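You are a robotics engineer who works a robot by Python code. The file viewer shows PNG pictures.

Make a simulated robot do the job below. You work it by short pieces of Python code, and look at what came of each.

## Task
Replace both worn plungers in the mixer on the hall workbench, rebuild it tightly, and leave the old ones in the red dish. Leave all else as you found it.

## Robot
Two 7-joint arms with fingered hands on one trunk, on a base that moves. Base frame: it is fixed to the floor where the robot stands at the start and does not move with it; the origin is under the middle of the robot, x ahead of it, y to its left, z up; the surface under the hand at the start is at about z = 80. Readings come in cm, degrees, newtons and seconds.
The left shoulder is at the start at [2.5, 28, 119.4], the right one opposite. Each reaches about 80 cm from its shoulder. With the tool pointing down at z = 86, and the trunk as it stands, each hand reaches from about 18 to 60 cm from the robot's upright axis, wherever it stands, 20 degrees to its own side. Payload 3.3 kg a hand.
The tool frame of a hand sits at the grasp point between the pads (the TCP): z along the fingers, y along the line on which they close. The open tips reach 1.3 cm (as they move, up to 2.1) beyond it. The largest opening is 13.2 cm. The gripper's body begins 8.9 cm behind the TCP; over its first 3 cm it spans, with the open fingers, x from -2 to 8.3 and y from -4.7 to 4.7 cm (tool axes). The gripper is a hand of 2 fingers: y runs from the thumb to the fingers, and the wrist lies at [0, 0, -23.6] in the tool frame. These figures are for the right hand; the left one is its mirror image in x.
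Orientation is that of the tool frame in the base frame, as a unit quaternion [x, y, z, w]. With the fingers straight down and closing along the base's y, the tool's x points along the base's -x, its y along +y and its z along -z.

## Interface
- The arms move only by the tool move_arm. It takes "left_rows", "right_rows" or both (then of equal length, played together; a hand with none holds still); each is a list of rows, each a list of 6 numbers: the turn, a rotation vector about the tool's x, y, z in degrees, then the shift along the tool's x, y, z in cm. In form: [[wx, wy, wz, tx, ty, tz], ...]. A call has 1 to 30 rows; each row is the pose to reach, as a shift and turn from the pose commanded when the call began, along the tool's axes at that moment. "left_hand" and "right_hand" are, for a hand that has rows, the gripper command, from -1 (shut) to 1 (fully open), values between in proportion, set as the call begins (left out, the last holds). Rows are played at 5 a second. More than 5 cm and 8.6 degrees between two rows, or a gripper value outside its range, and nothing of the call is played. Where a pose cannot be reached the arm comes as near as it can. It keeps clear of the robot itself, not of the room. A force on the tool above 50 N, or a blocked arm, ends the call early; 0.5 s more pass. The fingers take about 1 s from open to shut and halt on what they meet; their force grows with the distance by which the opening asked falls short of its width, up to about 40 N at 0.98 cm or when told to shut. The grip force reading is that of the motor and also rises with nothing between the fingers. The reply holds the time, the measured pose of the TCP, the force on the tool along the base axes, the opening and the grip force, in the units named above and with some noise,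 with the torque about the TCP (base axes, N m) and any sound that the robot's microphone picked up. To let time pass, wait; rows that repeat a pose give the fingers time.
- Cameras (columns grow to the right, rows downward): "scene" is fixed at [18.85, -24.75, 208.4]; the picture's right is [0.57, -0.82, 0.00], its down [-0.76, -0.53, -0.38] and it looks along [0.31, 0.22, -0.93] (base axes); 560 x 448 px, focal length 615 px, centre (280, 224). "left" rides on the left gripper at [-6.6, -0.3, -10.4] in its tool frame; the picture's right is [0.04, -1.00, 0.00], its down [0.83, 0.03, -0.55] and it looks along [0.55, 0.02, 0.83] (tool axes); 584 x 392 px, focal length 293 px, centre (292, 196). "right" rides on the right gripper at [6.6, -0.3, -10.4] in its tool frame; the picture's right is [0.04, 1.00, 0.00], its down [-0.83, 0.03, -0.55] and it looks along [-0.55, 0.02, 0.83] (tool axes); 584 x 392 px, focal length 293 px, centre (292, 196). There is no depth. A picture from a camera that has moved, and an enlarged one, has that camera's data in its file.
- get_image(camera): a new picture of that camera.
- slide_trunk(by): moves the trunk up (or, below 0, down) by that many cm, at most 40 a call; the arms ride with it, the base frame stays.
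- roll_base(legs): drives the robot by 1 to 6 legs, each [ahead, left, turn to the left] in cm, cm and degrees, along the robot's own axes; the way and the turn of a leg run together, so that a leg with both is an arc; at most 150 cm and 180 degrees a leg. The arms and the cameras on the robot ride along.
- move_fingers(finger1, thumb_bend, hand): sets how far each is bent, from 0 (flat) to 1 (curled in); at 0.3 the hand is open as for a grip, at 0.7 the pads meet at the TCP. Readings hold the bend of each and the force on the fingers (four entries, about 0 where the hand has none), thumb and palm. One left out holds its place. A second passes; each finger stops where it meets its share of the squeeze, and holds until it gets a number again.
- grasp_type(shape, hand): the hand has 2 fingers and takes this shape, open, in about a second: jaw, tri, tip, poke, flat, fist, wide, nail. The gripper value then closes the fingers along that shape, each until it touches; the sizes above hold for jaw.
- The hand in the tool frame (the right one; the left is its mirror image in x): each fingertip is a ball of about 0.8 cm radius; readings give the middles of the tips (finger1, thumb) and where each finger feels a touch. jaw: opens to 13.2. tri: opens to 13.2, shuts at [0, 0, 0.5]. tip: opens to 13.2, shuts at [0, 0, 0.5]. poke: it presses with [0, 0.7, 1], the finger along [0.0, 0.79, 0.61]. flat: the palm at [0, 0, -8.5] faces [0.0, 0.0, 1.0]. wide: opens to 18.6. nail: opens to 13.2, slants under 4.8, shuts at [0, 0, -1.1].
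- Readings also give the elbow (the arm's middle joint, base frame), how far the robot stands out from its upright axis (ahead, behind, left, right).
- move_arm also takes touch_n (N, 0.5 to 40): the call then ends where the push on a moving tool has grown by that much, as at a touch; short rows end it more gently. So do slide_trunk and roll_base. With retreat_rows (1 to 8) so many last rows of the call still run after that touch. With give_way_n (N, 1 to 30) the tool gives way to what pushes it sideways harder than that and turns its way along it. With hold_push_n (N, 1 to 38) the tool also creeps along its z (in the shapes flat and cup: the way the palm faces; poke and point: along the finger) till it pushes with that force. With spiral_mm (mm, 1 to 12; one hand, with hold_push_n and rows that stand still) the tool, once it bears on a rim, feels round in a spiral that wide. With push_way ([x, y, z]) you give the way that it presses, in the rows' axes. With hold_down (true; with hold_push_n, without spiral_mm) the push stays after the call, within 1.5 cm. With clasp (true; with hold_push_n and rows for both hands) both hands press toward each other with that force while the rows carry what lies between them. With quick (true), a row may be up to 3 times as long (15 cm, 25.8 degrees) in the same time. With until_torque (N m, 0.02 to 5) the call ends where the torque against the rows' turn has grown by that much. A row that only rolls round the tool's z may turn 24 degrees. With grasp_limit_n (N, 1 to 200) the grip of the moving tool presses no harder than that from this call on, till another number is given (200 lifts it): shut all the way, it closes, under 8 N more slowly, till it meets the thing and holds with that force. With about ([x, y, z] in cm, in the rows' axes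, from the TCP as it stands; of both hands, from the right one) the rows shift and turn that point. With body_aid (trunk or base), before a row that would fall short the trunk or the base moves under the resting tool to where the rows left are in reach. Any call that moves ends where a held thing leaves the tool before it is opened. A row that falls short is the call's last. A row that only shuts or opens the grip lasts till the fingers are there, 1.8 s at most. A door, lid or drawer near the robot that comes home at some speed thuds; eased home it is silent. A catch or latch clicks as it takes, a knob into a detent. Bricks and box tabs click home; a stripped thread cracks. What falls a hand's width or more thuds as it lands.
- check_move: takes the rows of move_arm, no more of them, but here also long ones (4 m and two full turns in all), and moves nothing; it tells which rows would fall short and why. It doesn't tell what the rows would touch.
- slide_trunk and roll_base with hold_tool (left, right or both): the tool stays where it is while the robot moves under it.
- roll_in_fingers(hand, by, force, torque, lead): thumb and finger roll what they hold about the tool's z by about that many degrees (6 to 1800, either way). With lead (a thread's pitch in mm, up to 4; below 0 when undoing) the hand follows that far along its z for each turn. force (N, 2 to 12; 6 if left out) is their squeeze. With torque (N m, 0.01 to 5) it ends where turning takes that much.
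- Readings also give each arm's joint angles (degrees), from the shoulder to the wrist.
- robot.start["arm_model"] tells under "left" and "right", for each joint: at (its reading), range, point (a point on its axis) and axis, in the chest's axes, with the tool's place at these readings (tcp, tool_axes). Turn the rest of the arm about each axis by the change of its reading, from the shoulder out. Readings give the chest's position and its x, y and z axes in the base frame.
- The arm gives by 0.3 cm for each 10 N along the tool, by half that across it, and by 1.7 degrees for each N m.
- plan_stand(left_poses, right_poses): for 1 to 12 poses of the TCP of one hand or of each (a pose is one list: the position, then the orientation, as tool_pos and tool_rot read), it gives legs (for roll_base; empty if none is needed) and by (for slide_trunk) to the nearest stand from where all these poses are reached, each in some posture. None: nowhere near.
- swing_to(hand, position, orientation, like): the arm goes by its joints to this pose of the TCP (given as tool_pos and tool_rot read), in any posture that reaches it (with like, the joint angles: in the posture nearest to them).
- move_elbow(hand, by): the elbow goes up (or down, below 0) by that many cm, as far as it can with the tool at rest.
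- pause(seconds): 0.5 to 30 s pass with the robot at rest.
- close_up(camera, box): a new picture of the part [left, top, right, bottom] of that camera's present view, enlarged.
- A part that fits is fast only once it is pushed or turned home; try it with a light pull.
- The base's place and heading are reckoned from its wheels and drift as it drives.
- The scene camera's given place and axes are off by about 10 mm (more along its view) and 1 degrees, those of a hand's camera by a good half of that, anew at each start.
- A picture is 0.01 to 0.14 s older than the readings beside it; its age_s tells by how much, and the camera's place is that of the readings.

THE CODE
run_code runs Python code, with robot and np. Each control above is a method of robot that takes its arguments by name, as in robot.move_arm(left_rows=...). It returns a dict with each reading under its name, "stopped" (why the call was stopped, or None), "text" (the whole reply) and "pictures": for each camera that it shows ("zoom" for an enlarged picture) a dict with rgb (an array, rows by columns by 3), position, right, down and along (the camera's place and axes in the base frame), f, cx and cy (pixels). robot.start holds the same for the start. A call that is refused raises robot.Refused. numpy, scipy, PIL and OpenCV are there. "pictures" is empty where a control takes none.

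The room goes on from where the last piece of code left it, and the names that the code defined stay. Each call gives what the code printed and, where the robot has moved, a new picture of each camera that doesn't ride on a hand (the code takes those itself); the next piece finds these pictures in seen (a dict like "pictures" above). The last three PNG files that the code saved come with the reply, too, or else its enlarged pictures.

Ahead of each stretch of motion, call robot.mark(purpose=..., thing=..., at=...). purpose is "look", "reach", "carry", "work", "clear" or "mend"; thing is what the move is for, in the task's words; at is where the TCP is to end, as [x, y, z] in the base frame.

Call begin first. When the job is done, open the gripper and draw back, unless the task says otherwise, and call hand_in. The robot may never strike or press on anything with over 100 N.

Request:
begin()

```text
The code runs in /workdir/runs/start0.
t: 0.0
left_tool_pos: [43.06, 19.43, 116.31]
left_tool_rot: [-0.001, 1.0, 0.0, 0.0]
left_contact_force: [0.5, 0.3, 0.4]
left_moment: [0.01, 0.01, 0.01]
left_gripper_width: 13.19
left_grip_force: 0.0
left_shape: jaw
left_bend: [0.3, 0.3]
left_finger forces: [0.0, 0.0, 0.0, 0.0, 0.0, 0.0]
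left_fingertips: [[0.01, 7.5, 0.5], [0.05, -7.48, 0.42]]
left_joint angles: [145.0, 0.3, -137.1, 64.6, -83.1, 65.6, -135.9]
left_elbow: [21.69, 26.3, 141.35]
right_tool_pos: [46.01, -20.36, 110.82]
right_tool_rot: [0.001, 1.0, 0.001, 0.0]
right_contact_force: [-0.1, -0.7, 0.5]
right_moment: [-0.01, 0.03, 0.03]
right_gripper_width: 13.2
right_grip_force: 0.0
right_shape: jaw
right_bend: [0.3, 0.3]
right_finger forces: [0.0, 0.1, 0.0, 0.0, 0.0, 0.0]
right_fingertips: [[0.06, 7.4, 0.55], [-0.02, -7.38, 0.51]]
right_joint angles: [134.3, 4.0, -130.0, 61.7, -83.9, 53.3, 44.8]
right_elbow: [25.22, -27.88, 137.84]
trunk travel left (down, up): [-47.5, 28.6]
robot x, y, heading: [0.27, -0.16, -0.1]
stands out: [52.2, 28.0, 34.4, 35.4]
chest position: [1.02, -0.02, 119.35]
chest axes: [[0.9995, 0.0, -0.03], [0.0, 1.0, 0.0001], [0.03, -0.0001, 0.9995]]
at 0 s; pictures: scene
```

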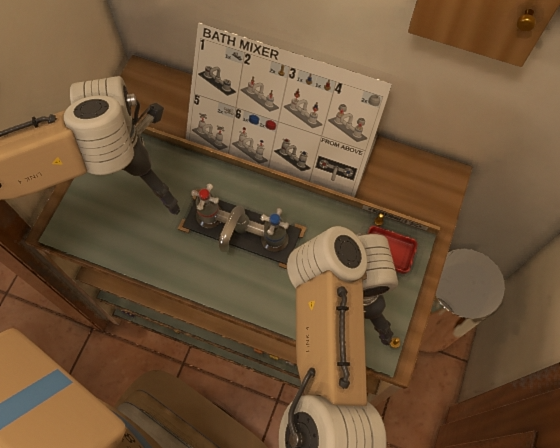

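```python
from PIL import Image
import json
print(robot.start.keys())
def save(p,name,scale=1):
    im=Image.fromarray(np.asarray(p['rgb']).astype(np.uint8))
    if scale!=1: im=im.resize((int(im.width*scale),int(im.height*scale)),Image.LANCZOS)
    im.save(name)
z=robot.close_up(camera='scene',box=[180,15,400,200])
print(z['text'])
print({k:(v if k!='rgb' else v.shape) for k,v in z['pictures']['zoom'].items()})
save(z['pictures']['zoom'],'board.png',2)
l=robot.get_image(camera='left'); r=robot.get_image(camera='right')
save(l['pictures']['left'],'l.png',2); save(r['pictures']['right'],'r.png',2)
print(robot.start['arm_model'])
```

```text
dict_keys(['stopped', 'text', 't', 'left_tool_pos', 'left_tool_rot', 'left_contact_force', 'left_moment', 'left_gripper_width', 'left_grip_force', 'left_shape', 'left_bend', 'left_finger forces', 'left_fingertips', 'left_joint angles', 'left_elbow', 'right_tool_pos', 'right_tool_rot', 'right_contact_force', 'right_moment', 'right_gripper_width', 'right_grip_force', 'right_shape', 'right_bend', 'right_finger forces', 'right_fingertips', 'right_joint angles', 'right_elbow', 'trunk travel left (down, up)', 'robot x, y, heading', 'stands out', 'chest position', 'chest axes', 'pictures', 'arm_model'])
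2.42 times; it has an f, cx and cy of its own
{'position': array([ 18.85, -24.75, 208.4 ]), 'right': array([ 0.5704, -0.8214,  0.    ]), 'down': array([-0.7597, -0.5276, -0.3801]), 'along': array([ 0.3122,  0.2168, -0.925 ]), 'f': 1490.4, 'cx': 255.8, 'cy': 506.1, 'age_s': 0.094, 'rgb': (448, 560, 3)}
{'left': {'at': [144.98, 0.26, -137.09, 64.56, -83.07, 65.61, -135.86], 'range': [[-66.0, 170.0], [-23.0, 147.0], [-147.0, 147.0], [2.0, 144.0], [-84.0, 84.0], [-115.0, 115.0], [-172.0, 172.0]], 'point': [[1.5, 21.43, 0.08], [1.5, 28.03, 0.08], [6.49, 28.07, 7.26], [19.82, 26.24, 22.83], [36.19, 14.95, 24.99], [40.78, 19.57, 22.22], [40.97, 19.57, 16.73]], 'axis': [[0.0, -1.0, 0.0001], [-0.8213, 0.0001, 0.5705], [-0.5705, -0.0046, -0.8213], [0.5573, 0.7324, -0.3912], [-0.2559, -0.2967, -0.92], [-0.7169, 0.6967, -0.0252], [-0.0347, 0.0005, 0.9994]], 'slides': [False, False, False, False, False, False, False], 'tcp': [41.6, 19.56, -1.4], 'tool_axes': [[-0.9994, 0.0005, -0.0347], [0.0005, 1.0, -0.0005], [0.0347, -0.0005, -0.9994]]}, 'right': {'at': [134.32, 3.99, -129.99, 61.67, -83.92, 53.3, 44.77], 'range': [[-66.0, 170.0], [-23.0, 147.0], [-147.0, 147.0], [2.0, 144.0], [-84.0, 84.0], [-115.0, 115.0], [-172.0, 172.0]], 'point': [[1.5, -21.4, 0.09], [1.5, -28.01, 0.09], [7.71, -28.62, 6.2], [23.59, -27.87, 19.28], [39.9, -16.4, 20.84], [44.04, -20.43, 16.75], [44.22, -20.44, 11.25]], 'axis': [[0.0, -1.0, 0.0001], [0.7016, -0.0001, -0.7125], [0.7108, -0.0695, 0.6999], [-0.5057, 0.6411, 0.5772], [0.3937, -0.4239, 0.8157], [0.7097, 0.7041, 0.0233], [0.0334, -0.0006, -0.9994]], 'slides': [False, False, False, False, False, False, False], 'tcp': [44.83, -20.45, -6.88], 'tool_axes': [[-0.9994, 0.0003, -0.0334], [0.0003, 1.0, -0.0006], [0.0334, -0.0006, -0.9994]]}}
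at 0 s; pictures: board.png, l.png, r.png
```

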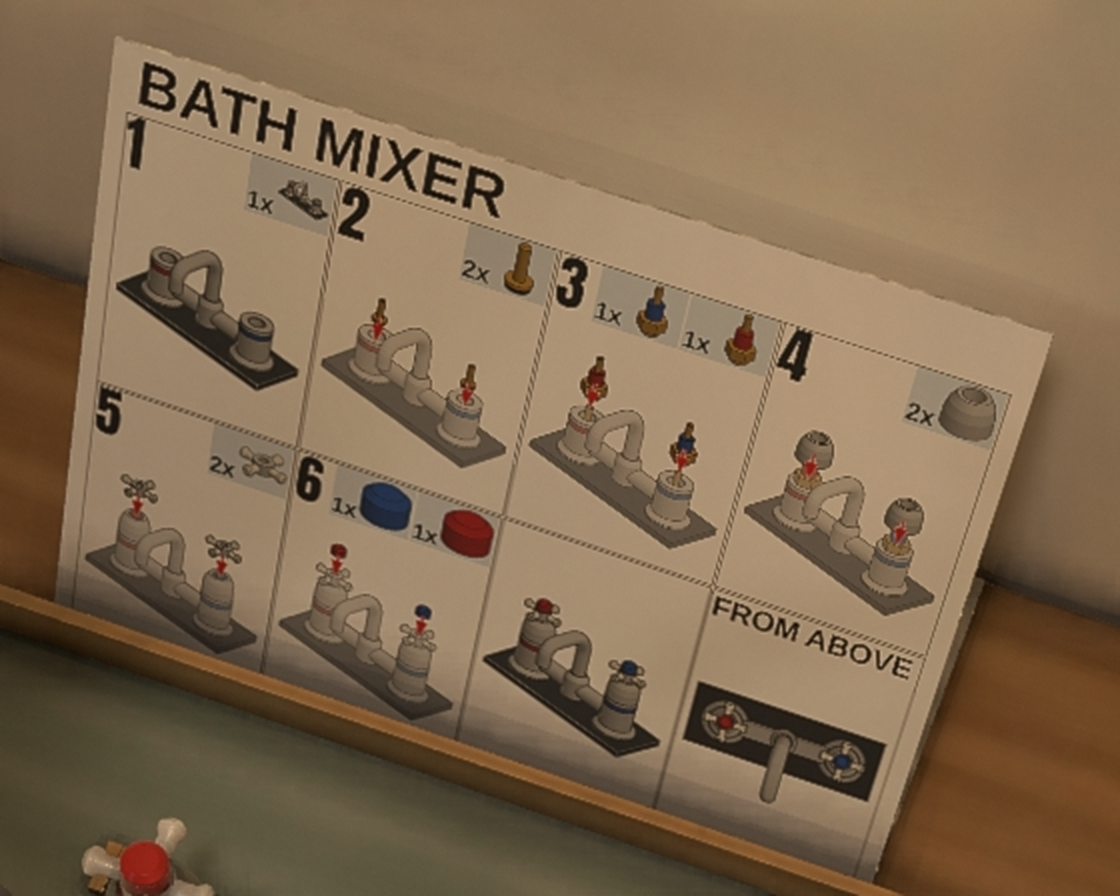

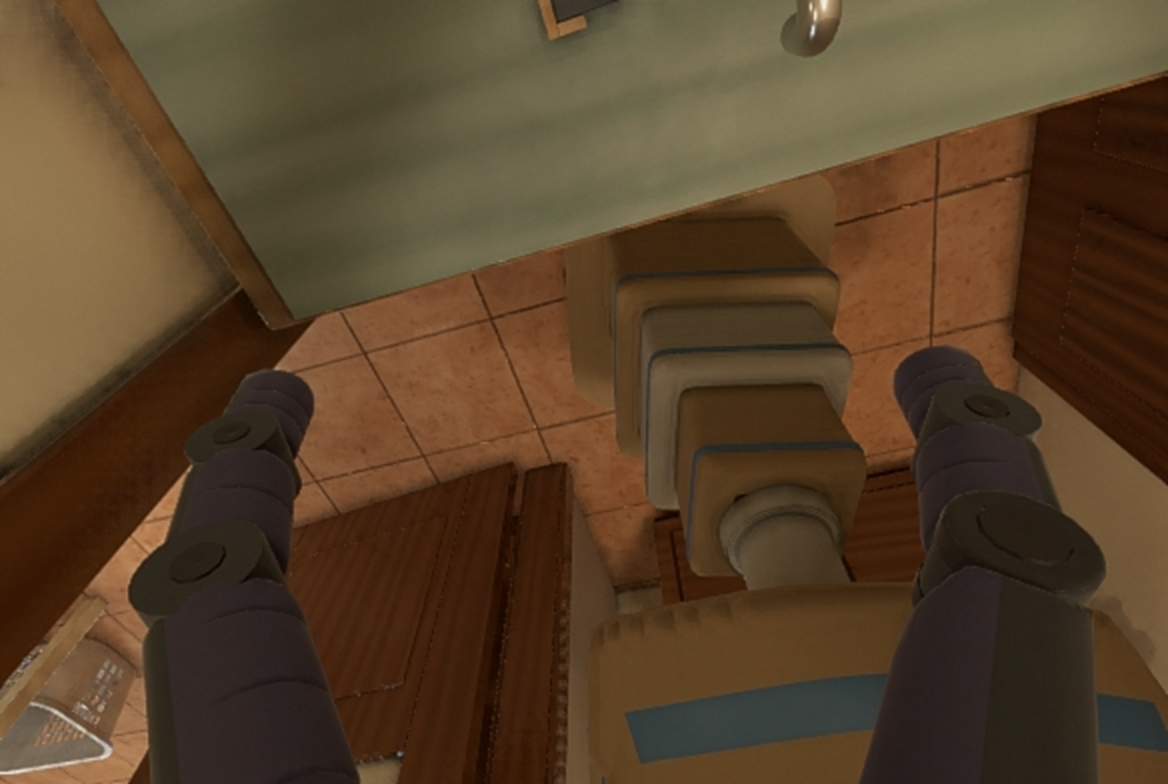

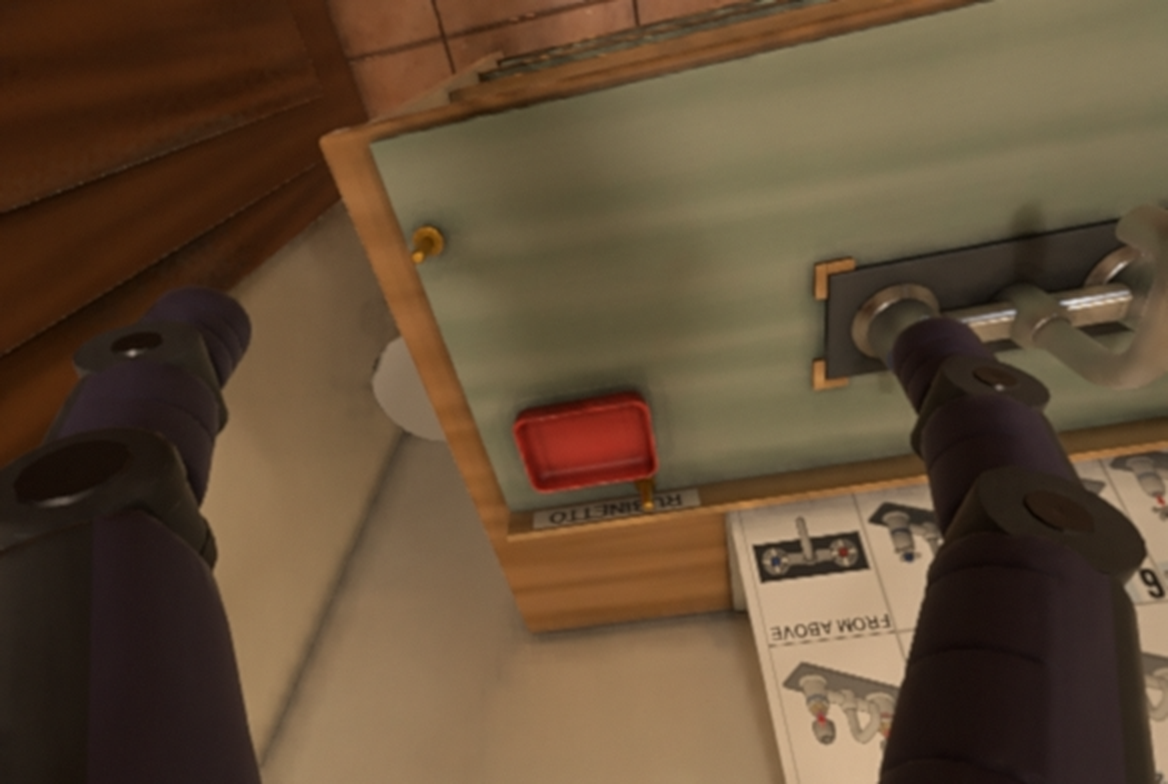

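```python
def cu(cam,box,name,scale=2):
    z=robot.close_up(camera=cam,box=box)
    p=z['pictures']['zoom']; save(p,name,scale); return p
zA=cu('scene',[170,160,310,272],'a.png')
zB=cu('scene',[250,45,343,120],'b.png')
zC=cu('scene',[340,190,450,278],'c.png')
```

```text
at 0 s; pictures: a.png, b.png, c.png
```

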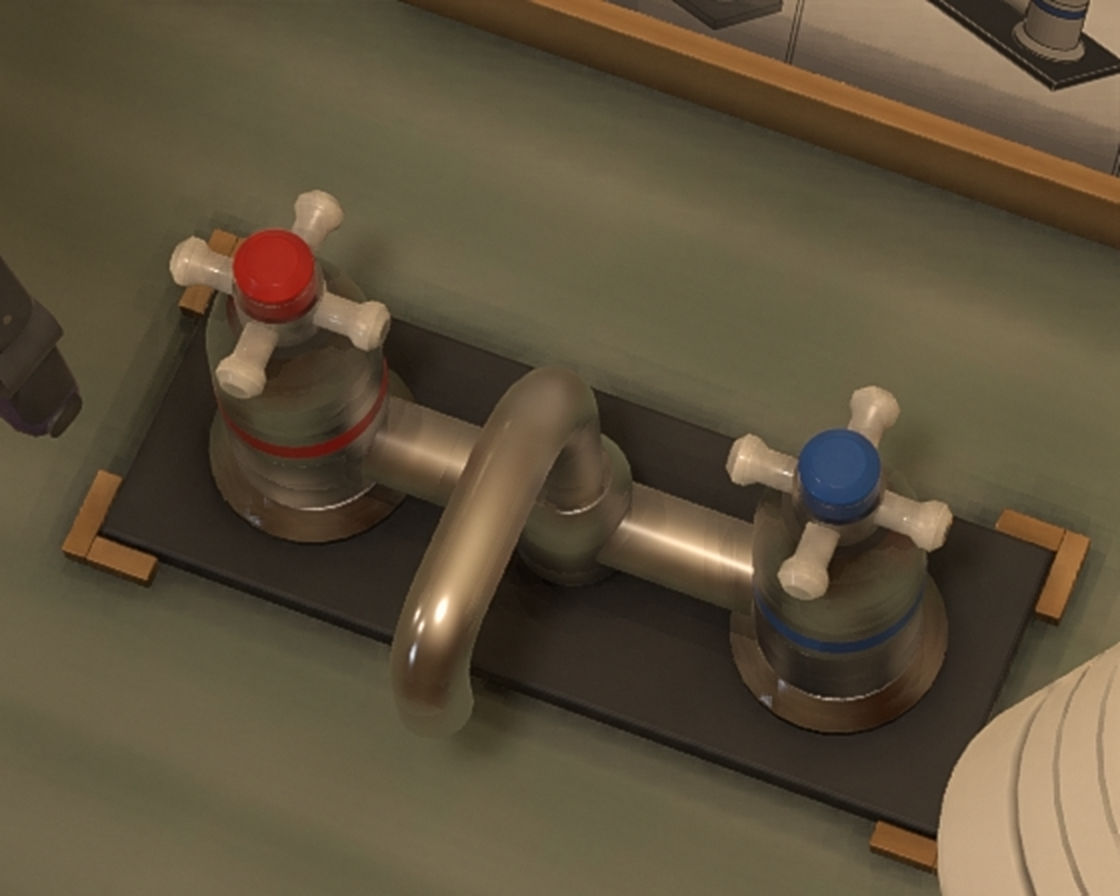

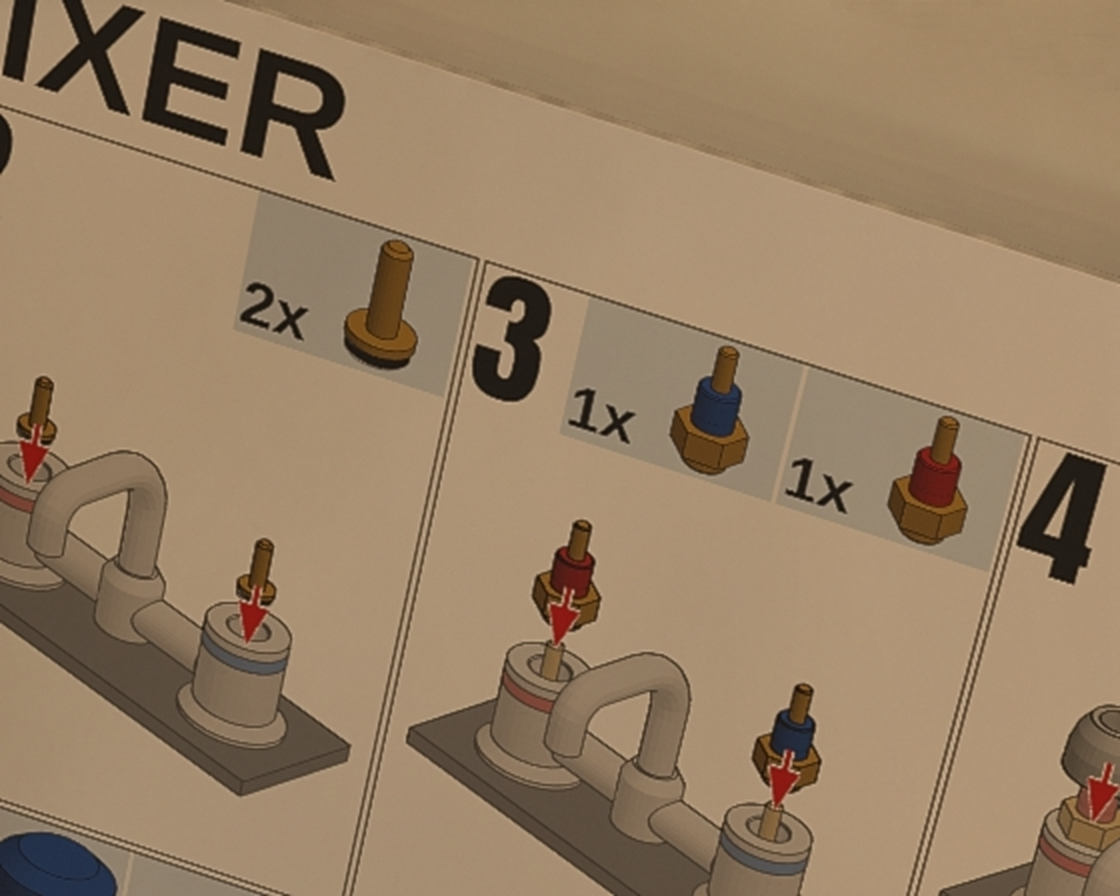

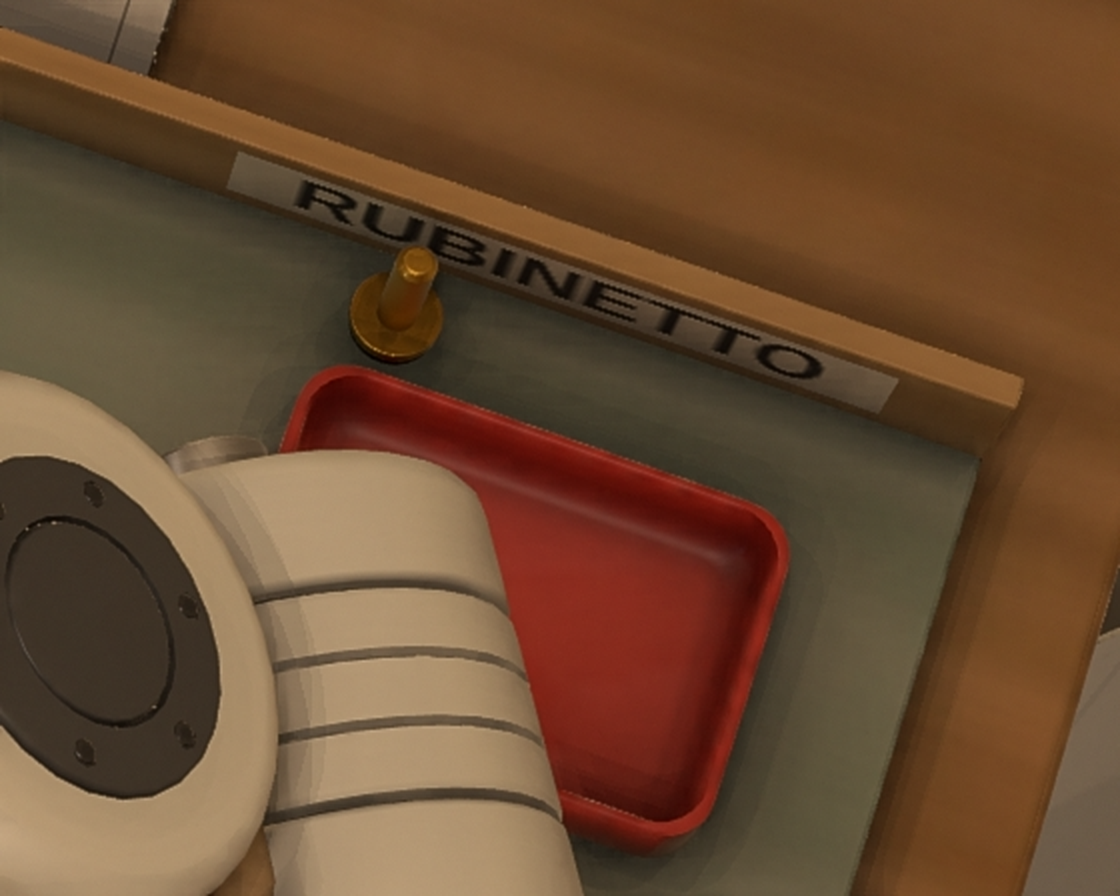

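```python
z1=cu('scene',[305,70,398,145],'a.png')
z2=cu('scene',[188,90,281,165],'b.png')
z3=cu('scene',[270,120,363,195],'c.png')
```

```text
at 0 s; pictures: a.png, b.png, c.png
```

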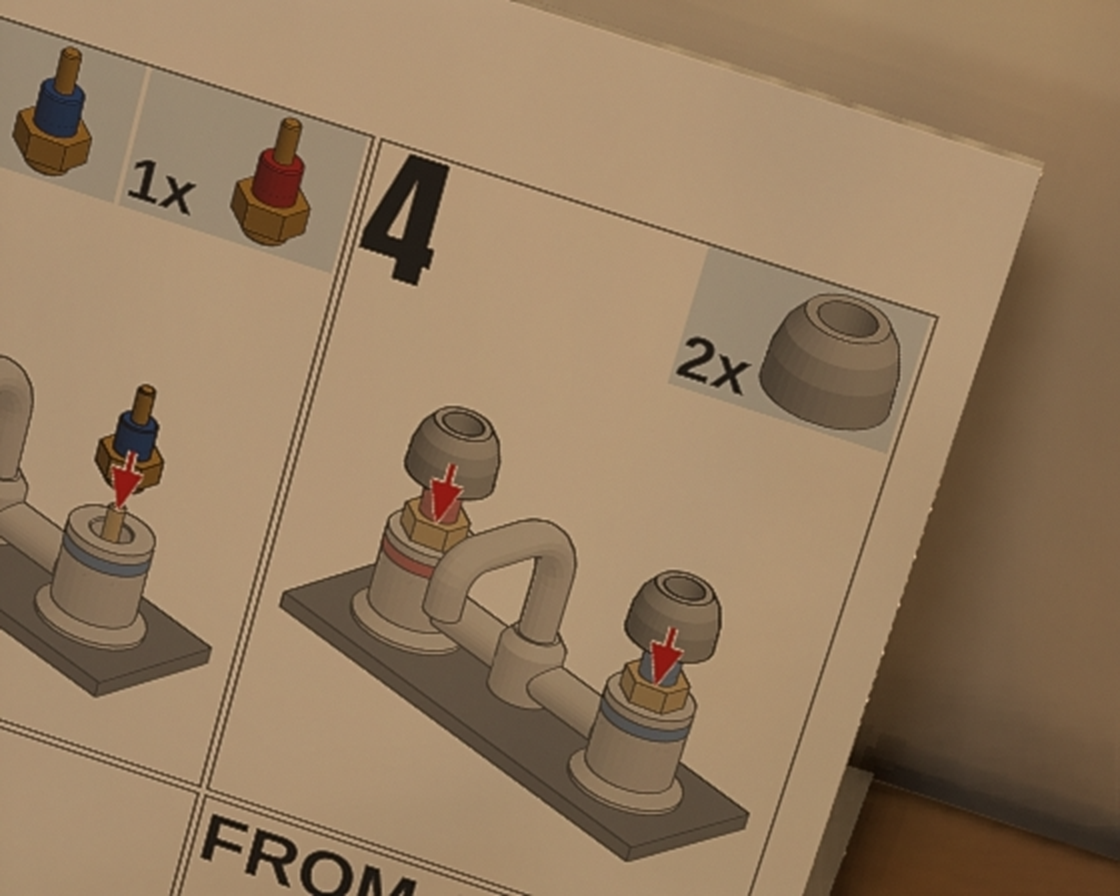

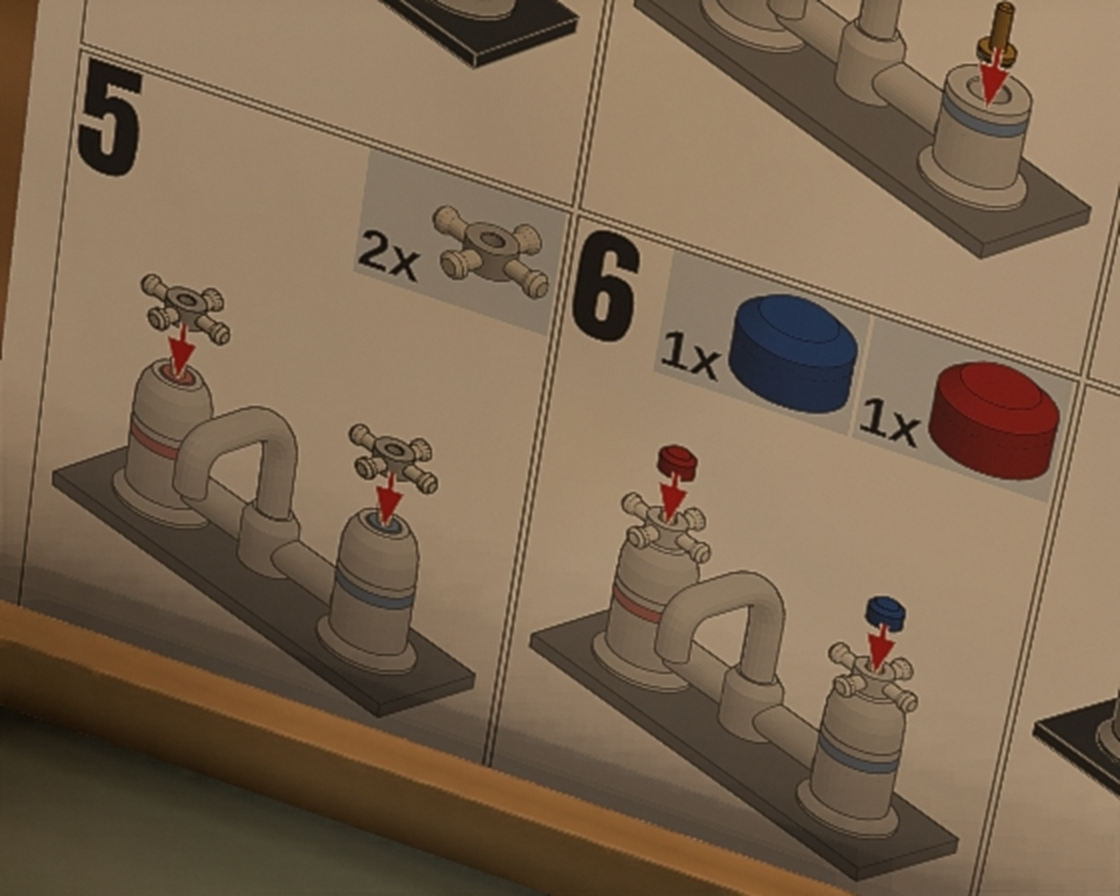

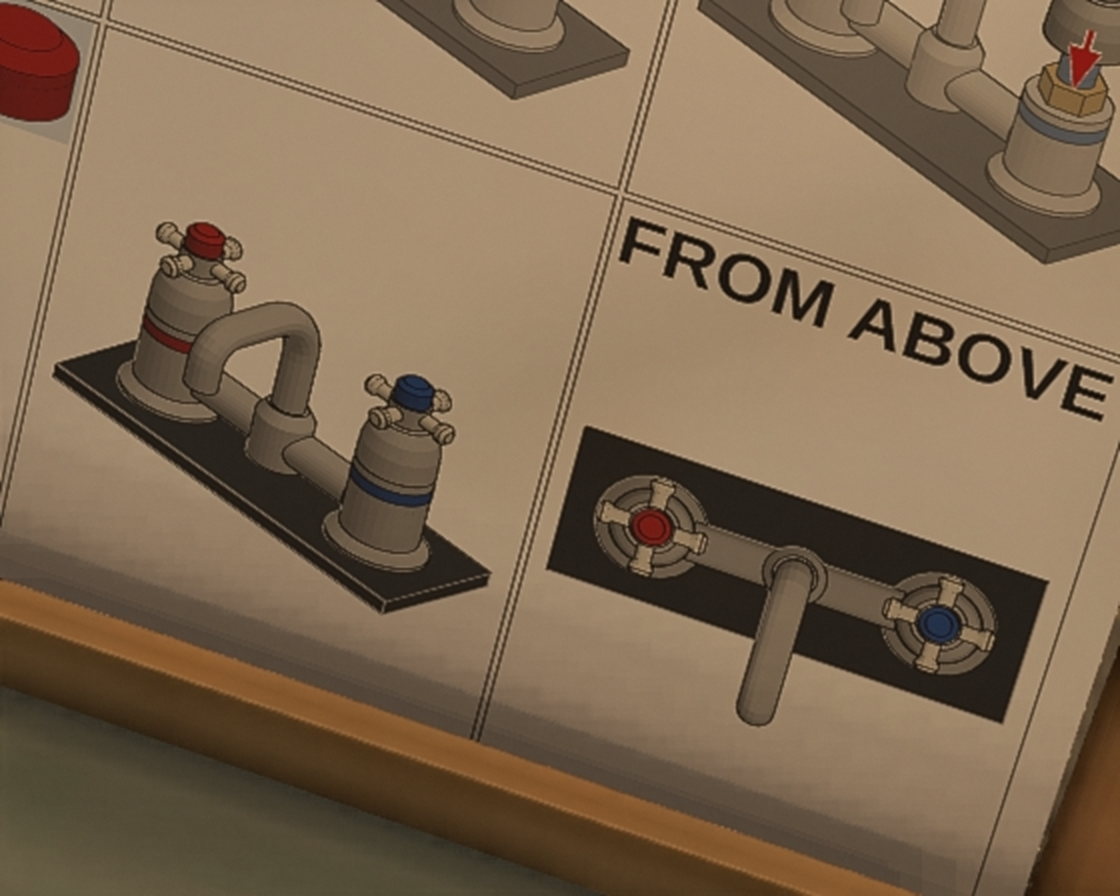

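```python
z4=cu('scene',[350,300,443,375],'a.png')
z5=cu('right',[380,80,584,217],'b.png')
z6=cu('right',[190,95,380,270],'c.png')
for k in ('left','right'):
    p=(l if k=='left' else r)['pictures'][k]
    print({kk:v for kk,v in p.items() if kk!='rgb'})
```

```text
{'position': array([ 49.69,  19.29, 126.85]), 'right': array([-4.080e-02, -9.991e-01,  1.000e-04]), 'down': array([-0.8324,  0.034 ,  0.5531]), 'along': array([-0.5526,  0.0225, -0.8331]), 'f': 292.6, 'cx': 292.0, 'cy': 196.0, 'age_s': 0.105}
{'position': array([ 39.41, -20.72, 121.31]), 'right': array([-4.070e-02,  9.992e-01,  2.000e-04]), 'down': array([0.8334, 0.0339, 0.5515]), 'along': array([ 0.5511,  0.0226, -0.8341]), 'f': 292.6, 'cx': 292.0, 'cy': 196.0, 'age_s': 0.091}
at 0 s; pictures: a.png, b.png, c.png
```

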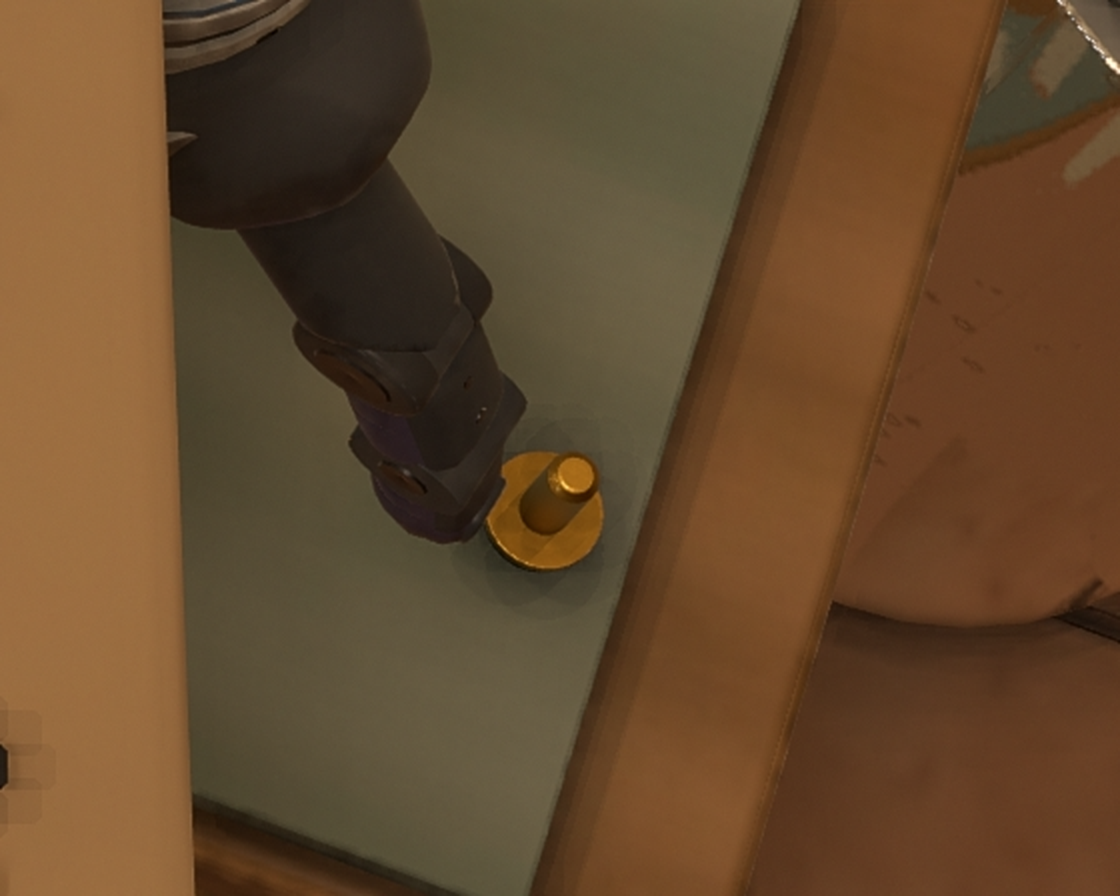

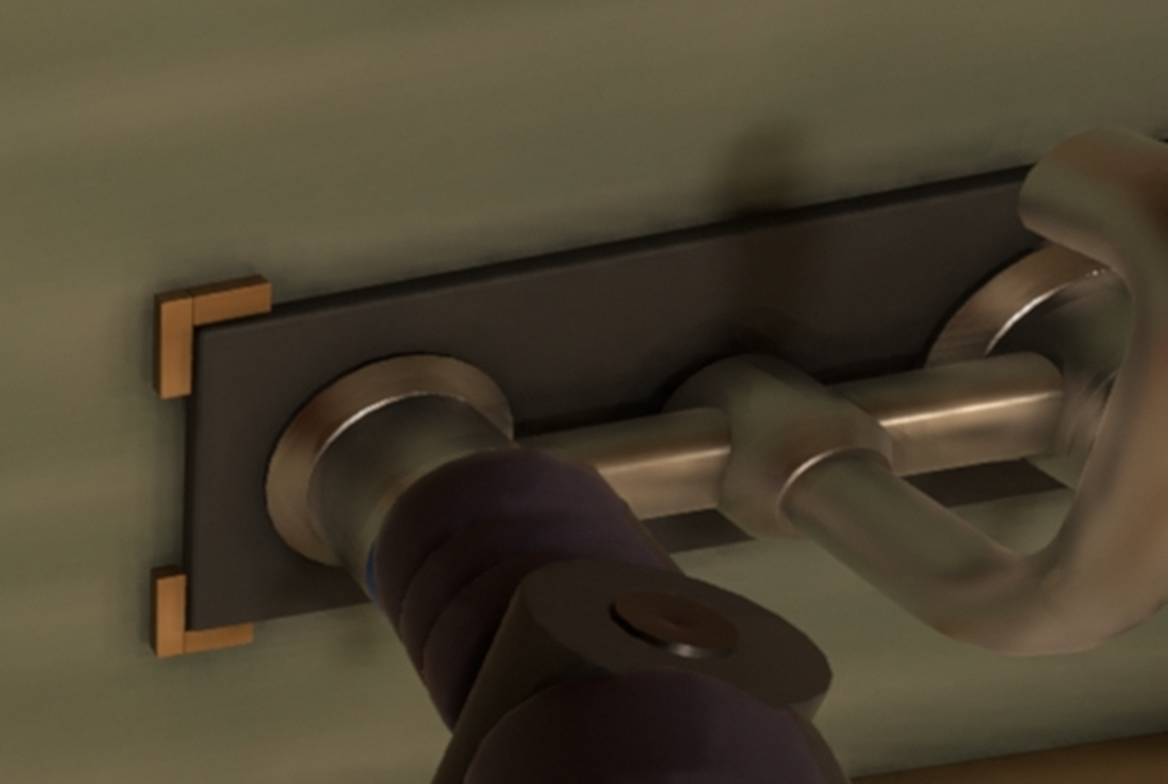

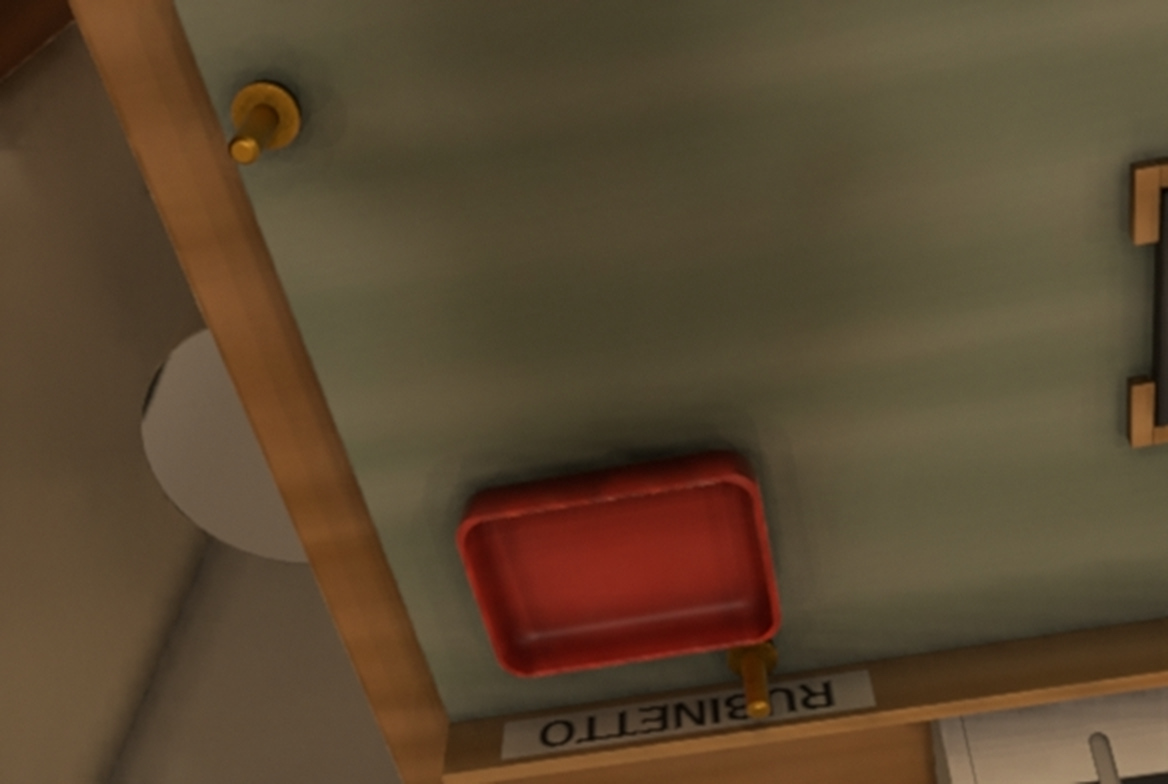

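```python
from scipy.spatial.transform import Rotation as R, Slerp
np.set_printoptions(precision=2,suppress=True)
def ray(p,u,v,s=2):
    # u,v in saved picture px (scale s)
    u=(u+0.5)/s-0.5; v=(v+0.5)/s-0.5
    d=np.array(p['along'])+np.array(p['right'])*(u-p['cx'])/p['f']+np.array(p['down'])*(v-p['cy'])/p['f']
    return np.array(p['position'],float),d/np.linalg.norm(d)
def onz(p,u,v,z,s=2):
    o,d=ray(p,u,v,s); return o+d*(z-o[2])/d[2]
def tri(*rays):
    A=np.zeros((3,3));b=np.zeros(3)
    for o,d in rays:
        M=np.eye(3)-np.outer(d,d);A+=M;b+=M@o
    x=np.linalg.solve(A,b)
    return x,[round(float(np.linalg.norm(np.cross(x-o,d))),2) for o,d in rays]
def proj(p,X,s=2):
    d=np.array(X)-p['position']; zc=d@p['along']
    u=p['cx']+p['f']*(d@p['right'])/zc; v=p['cy']+p['f']*(d@p['down'])/zc
    return np.array([(u+0.5)*s-0.5,(v+0.5)*s-0.5])
L0=l['pictures']['left'];R0=r['pictures']['right']
print('front plunger top',tri(ray(z4,575,475),ray(z6,244,150)))
print('front plunger disc',tri(ray(z4,545,510),ray(z6,265,117)))
print('rear plunger top',tri(ray(zC,418,263),ray(z6,758,707)))
print('plate far right corner',tri(ray(zA,1052,552),ray(z5,188,628)))
print('bracket far right outer',tri(ray(zA,1088,538),ray(z5,158,656)))
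print('bracket near left outer',tri(ray(zA,64,549),ray(L0,551,37)))
for z in (80,81):
    print(z,[onz(zA,*uv,z) for uv in [(104,533),(1052,552)]], [onz(z5,*uv,z) for uv in [(200,330),(188,628)]], onz(L0,558,20,z))
for z in (80,81,82):
    print('flange',z,onz(zA,314,445,z),onz(zA,838,635,z))
for z in (90,92,94,96):
    print('cap',z,onz(zA,274,262,z),onz(zA,840,462,z))
S0=robot.start['pictures']['scene']
for uv in [(40,240),(395,378),(437,232),(150,137)]:
    print(uv,onz(S0,*uv,80,1))
```

```text
front plunger top (array([ 51.88, -29.55,  89.46]), [0.22, 0.22])
front plunger disc (array([ 51.73, -29.5 ,  87.33]), [0.18, 0.18])
rear plunger top (array([ 74.78, -13.32,  84.91]), [0.53, 0.53])
plate far right corner (array([64.06,  0.41, 80.46]), [0.33, 0.33])
bracket far right outer (array([64.95, -0.24, 80.6 ]), [0.36, 0.36])
bracket near left outer (array([47.67, 21.77, 83.9 ]), [0.49, 0.49])
80 [array([49.21, 22.94, 80.  ]), array([63.95,  0.7 , 80.  ])] [array([55.5 , -1.69, 80.  ]), array([64.62,  0.47, 80.  ])] [48.86 21.11 80.  ]
81 [array([48.97, 22.57, 81.  ]), array([63.6,  0.5, 81. ])] [array([55.11, -2.15, 81.  ]), array([64.01, -0.05, 81.  ])] [48.88 21.07 81.  ]
flange 80 [54.72 19.72 80.  ] [58.47  4.21 80.  ]
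flange 81 [54.44 19.37 81.  ] [58.17  3.98 81.  ]
flange 82 [54.17 19.03 82.  ] [57.86  3.76 82.  ]
cap 90 [55.53 20.33 90.  ] [59.38  4.68 90.  ]
cap 92 [54.91 19.57 92.  ] [58.69  4.18 92.  ]
cap 94 [54.29 18.81 94.  ] [58.01  3.69 94.  ]
cap 96 [53.67 18.05 96.  ] [57.33  3.19 96.  ]
(40, 240) [28.46 47.14 80.  ]
(395, 378) [ 47.63 -33.4   80.  ]
(437, 232) [ 80.69 -24.7   80.  ]
(150, 137) [62.93 43.76 80.  ]
at 0 s; pictures: none, as the robot has not moved
```

```python
zD=cu('scene',[60,248,310,448],'a.png')
zE=cu('left',[240,60,480,330],'b.png')
def Q(yaw,tilt=0):
    # tool down; yaw about base z (0: tool x = -X); tilt>0: fingers lean away (toward tool -x)
    return R.from_euler('z',yaw,degrees=True)*R.from_quat([0,1,0,0])*R.from_euler('y',-tilt,degrees=True)
def P(pos,yaw,tilt=0): return list(map(float,pos))+list(map(float,Q(yaw,tilt).as_quat()))
hot=[54.4,19.3];cold=[58.2,3.9]
print(Q(0,20).apply([0,0,1]))
for name,kw in {
 'rear':dict(right_poses=[P([75,-13,84],13.6)]),
 'R all':dict(right_poses=[P([75,-13,84],13.6),P([53.9,-31,84],13.6),P(hot+[88],13.6),P(hot+[100],13.6),P(cold+[100],13.6)]),
 'both':dict(right_poses=[P([75,-13,84],13.6),P([53.9,-31,84],13.6),P(hot+[88],13.6),P(cold+[100],13.6)],left_poses=[P(hot+[88],13.6),P(hot+[100],13.6)]),
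 }.items():
    o=robot.plan_stand(**kw); print(name,o.get('text'))
```

```text
[ 0.34  0.   -0.94]
rear legs: [[7.5, 0.0, 0.0], [0.0, 0.0, 60.0]]
by: 0.0
R all legs: [[7.5, 0.0, 0.0], [0.0, 0.0, 60.0]]
by: 0.0
both legs: None
by: None
at 0 s; pictures: scene, a.png, b.png
```

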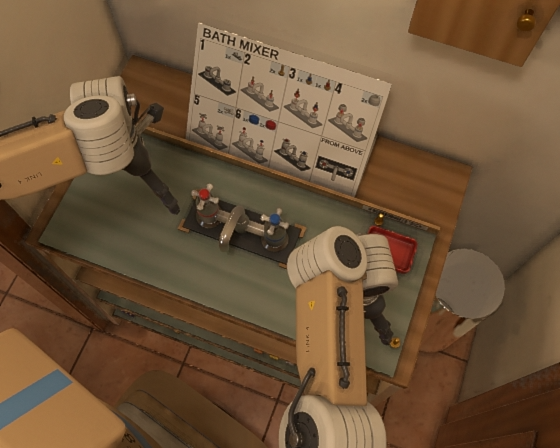

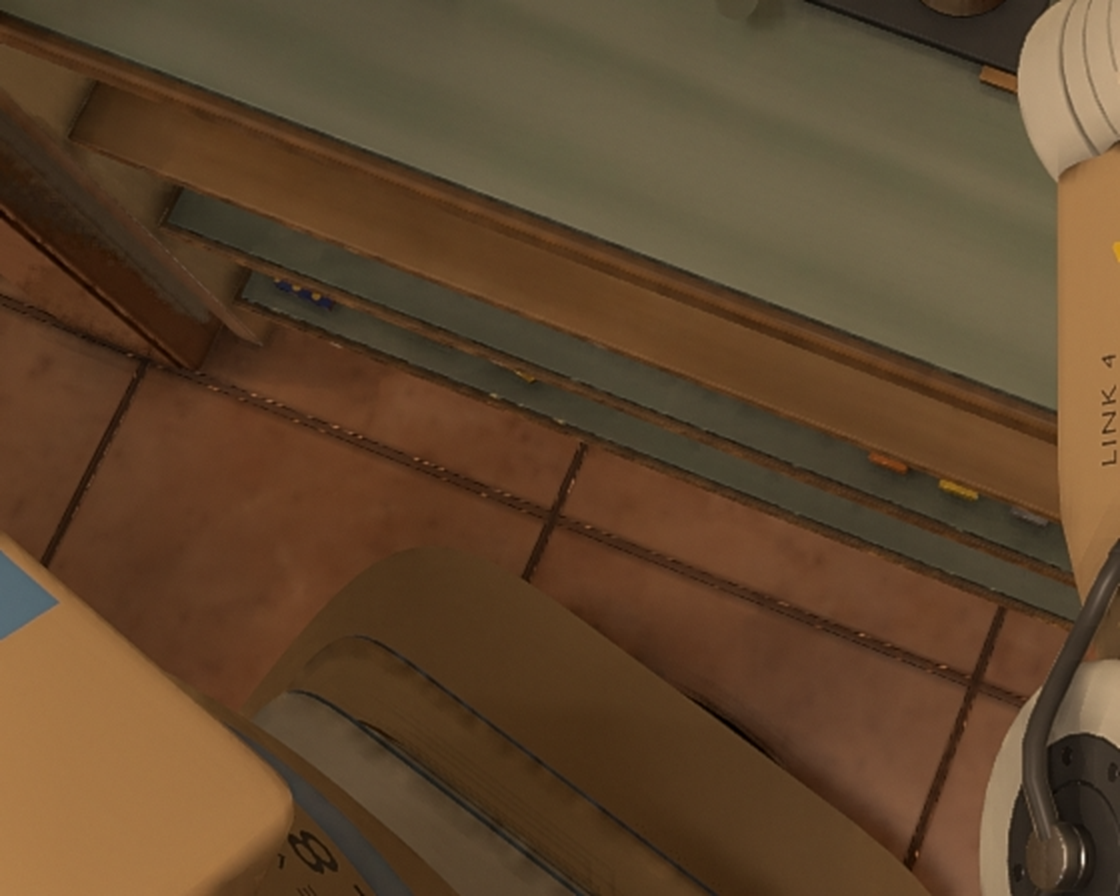

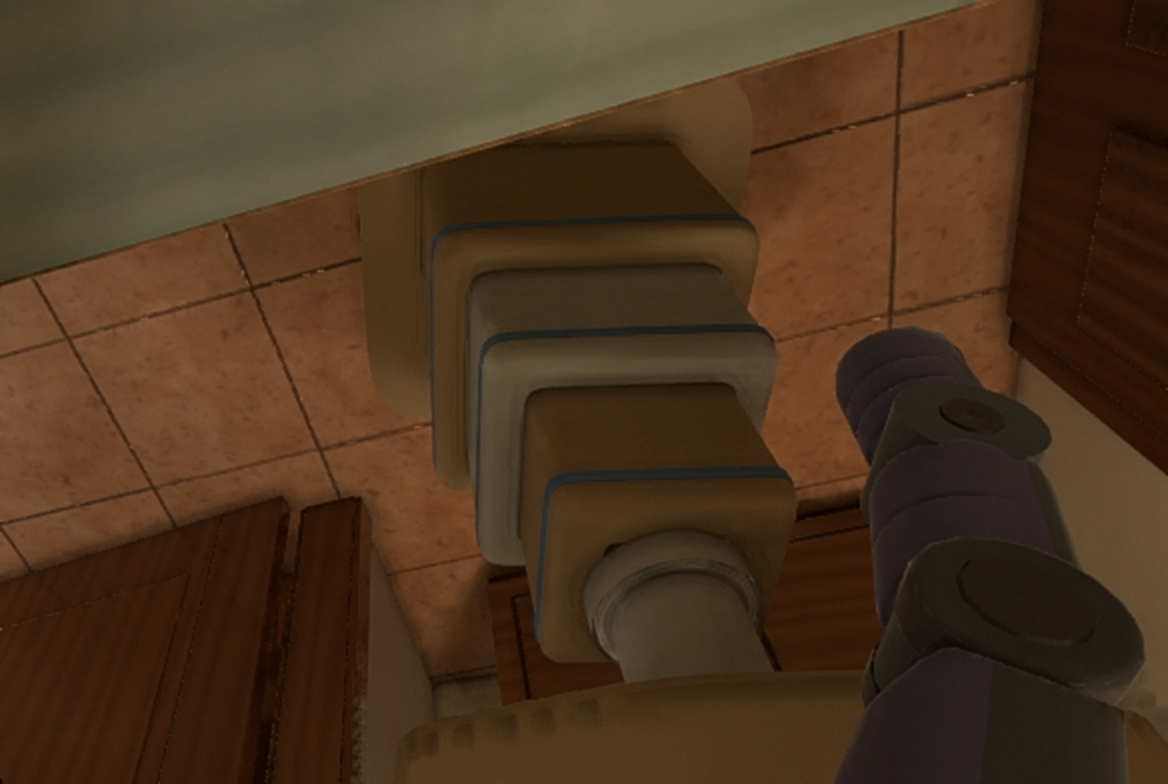

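```python
th=np.radians(13.6); N=np.array([np.cos(th),np.sin(th),0]); U=np.array([-np.sin(th),np.cos(th),0])
def nu(X): return np.array([X@N,X@U,X[2]])
for z in (10,20,25,30):
    print('base',z,[onz(zD,*uv,z) for uv in [(440,548),(360,570),(500,565),(780,765)]], [onz(zE,*uv,z) for uv in [(750,130),(700,84),(360,200),(372,380),(420,420)]])
print('bench foot',nu(onz(zD,262,344,0)),nu(onz(zD,196,370,0)))
for z in (0,10,15,20): print('shelf',z,nu(onz(zD,236,299,z)),nu(onz(zD,1070,622,z)))
print('tile',nu(onz(zD,148,360,0)),nu(onz(zD,560,517,0)),nu(onz(zD,975,680,0)))
print('edge',nu(onz(zD,0,45,80)),nu(onz(zD,1050,440,80)))
print('edge L',nu(onz(zE,0,283,80)),nu(onz(zE,985,3,80)))
print('door behind',nu(onz(zE,0,580,0)),nu(onz(zE,360,498,0)),nu(onz(zE,1010,342,0)),nu(onz(zE,860,500,0)))
AM=robot.start['arm_model']
def fk(side,q):
    m=AM[side];T=np.eye(4);pts=[]
    for i in range(7):
        a=np.array(m['axis'][i]);a=a/np.linalg.norm(a);p=np.array(m['point'][i])
        pts.append(T[:3,:3]@p+T[:3,3])
        Ri=R.from_rotvec(a*np.radians(q[i]-m['at'][i])).as_matrix()
        Ti=np.eye(4);Ti[:3,:3]=Ri;Ti[:3,3]=p-Ri@p
        T=T@Ti
    return T[:3,:3]@np.array(m['tcp'])+T[:3,3], T[:3,:3]@np.array(m['tool_axes']).T, pts
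for q4 in (2,10,20,30,40,61.67):
    q=list(AM['right']['at']);q[3]=q4
    p,Rm,pts=fk('right',q);print(q4,np.linalg.norm(pts[5]-pts[1]))
```

```text
base 10 [array([22.51, 24.91, 10.  ]), array([18.09, 28.58, 10.  ]), array([24.01, 20.68, 10.  ]), array([24.41, -3.62, 10.  ])] [array([ 13.68, -28.89,  10.  ]), array([ 20.08, -21.08,  10.  ]), array([ 5.91, 24.95, 10.  ]), array([-24.69,  24.78,  10.  ]), array([-32.99,  17.12,  10.  ])]
base 20 [array([22.32, 22.41, 20.  ]), array([18.13, 25.9 , 20.  ]), array([23.75, 18.39, 20.  ]), array([24.13, -4.68, 20.  ])] [array([ 16.76, -24.77,  20.  ]), array([ 22.61, -17.62,  20.  ]), array([ 9.66, 24.47, 20.  ]), array([-18.32,  24.31,  20.  ]), array([-25.91,  17.3 ,  20.  ])]
base 25 [array([22.23, 21.16, 25.  ]), array([18.15, 24.55, 25.  ]), array([23.62, 17.24, 25.  ]), array([23.99, -5.22, 25.  ])] [array([ 18.3 , -22.71,  25.  ]), array([ 23.88, -15.9 ,  25.  ]), array([11.53, 24.23, 25.  ]), array([-15.14,  24.08,  25.  ]), array([-22.37,  17.4 ,  25.  ])]
base 30 [array([22.14, 19.9 , 30.  ]), array([18.17, 23.21, 30.  ]), array([23.49, 16.1 , 30.  ]), array([23.85, -5.75, 30.  ])] [array([ 19.85, -20.65,  30.  ]), array([ 25.15, -14.17,  30.  ]), array([13.4 , 23.98, 30.  ]), array([-11.96,  23.84,  30.  ]), array([-18.84,  17.49,  30.  ])]
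bench foot [37.51 40.65  0.  ] [33.89 44.44  0.  ]
shelf 0 [39.93 44.12  0.  ] [ 40.41 -24.31   0.  ]
shelf 10 [38.61 40.63 10.  ] [ 39.07 -24.51  10.  ]
shelf 15 [37.96 38.89 15.  ] [ 38.41 -24.61  15.  ]
shelf 20 [37.3  37.15 20.  ] [ 37.74 -24.71  20.  ]
tile [33.25 48.21  0.  ] [33.81 13.93  0.  ] [ 34.03 -19.28   0.  ]
edge [36.61 32.91 80.  ] [ 37.1  -22.15  80.  ]
edge L [37.29 35.99 80.  ] [ 37.55 -20.07  80.  ]
door behind [-50.46 120.82  -0.  ] [-49.73  41.83   0.  ] [-46.95 -75.86   0.  ] [-77.02 -51.82   0.  ]
2 50.26472962074206
10 50.481580138375016
20 50.423360831892154
30 49.99989450514376
40 49.21488046359075
61.67 46.31051284535726
at 0 s; pictures: none, as the robot has not moved
```

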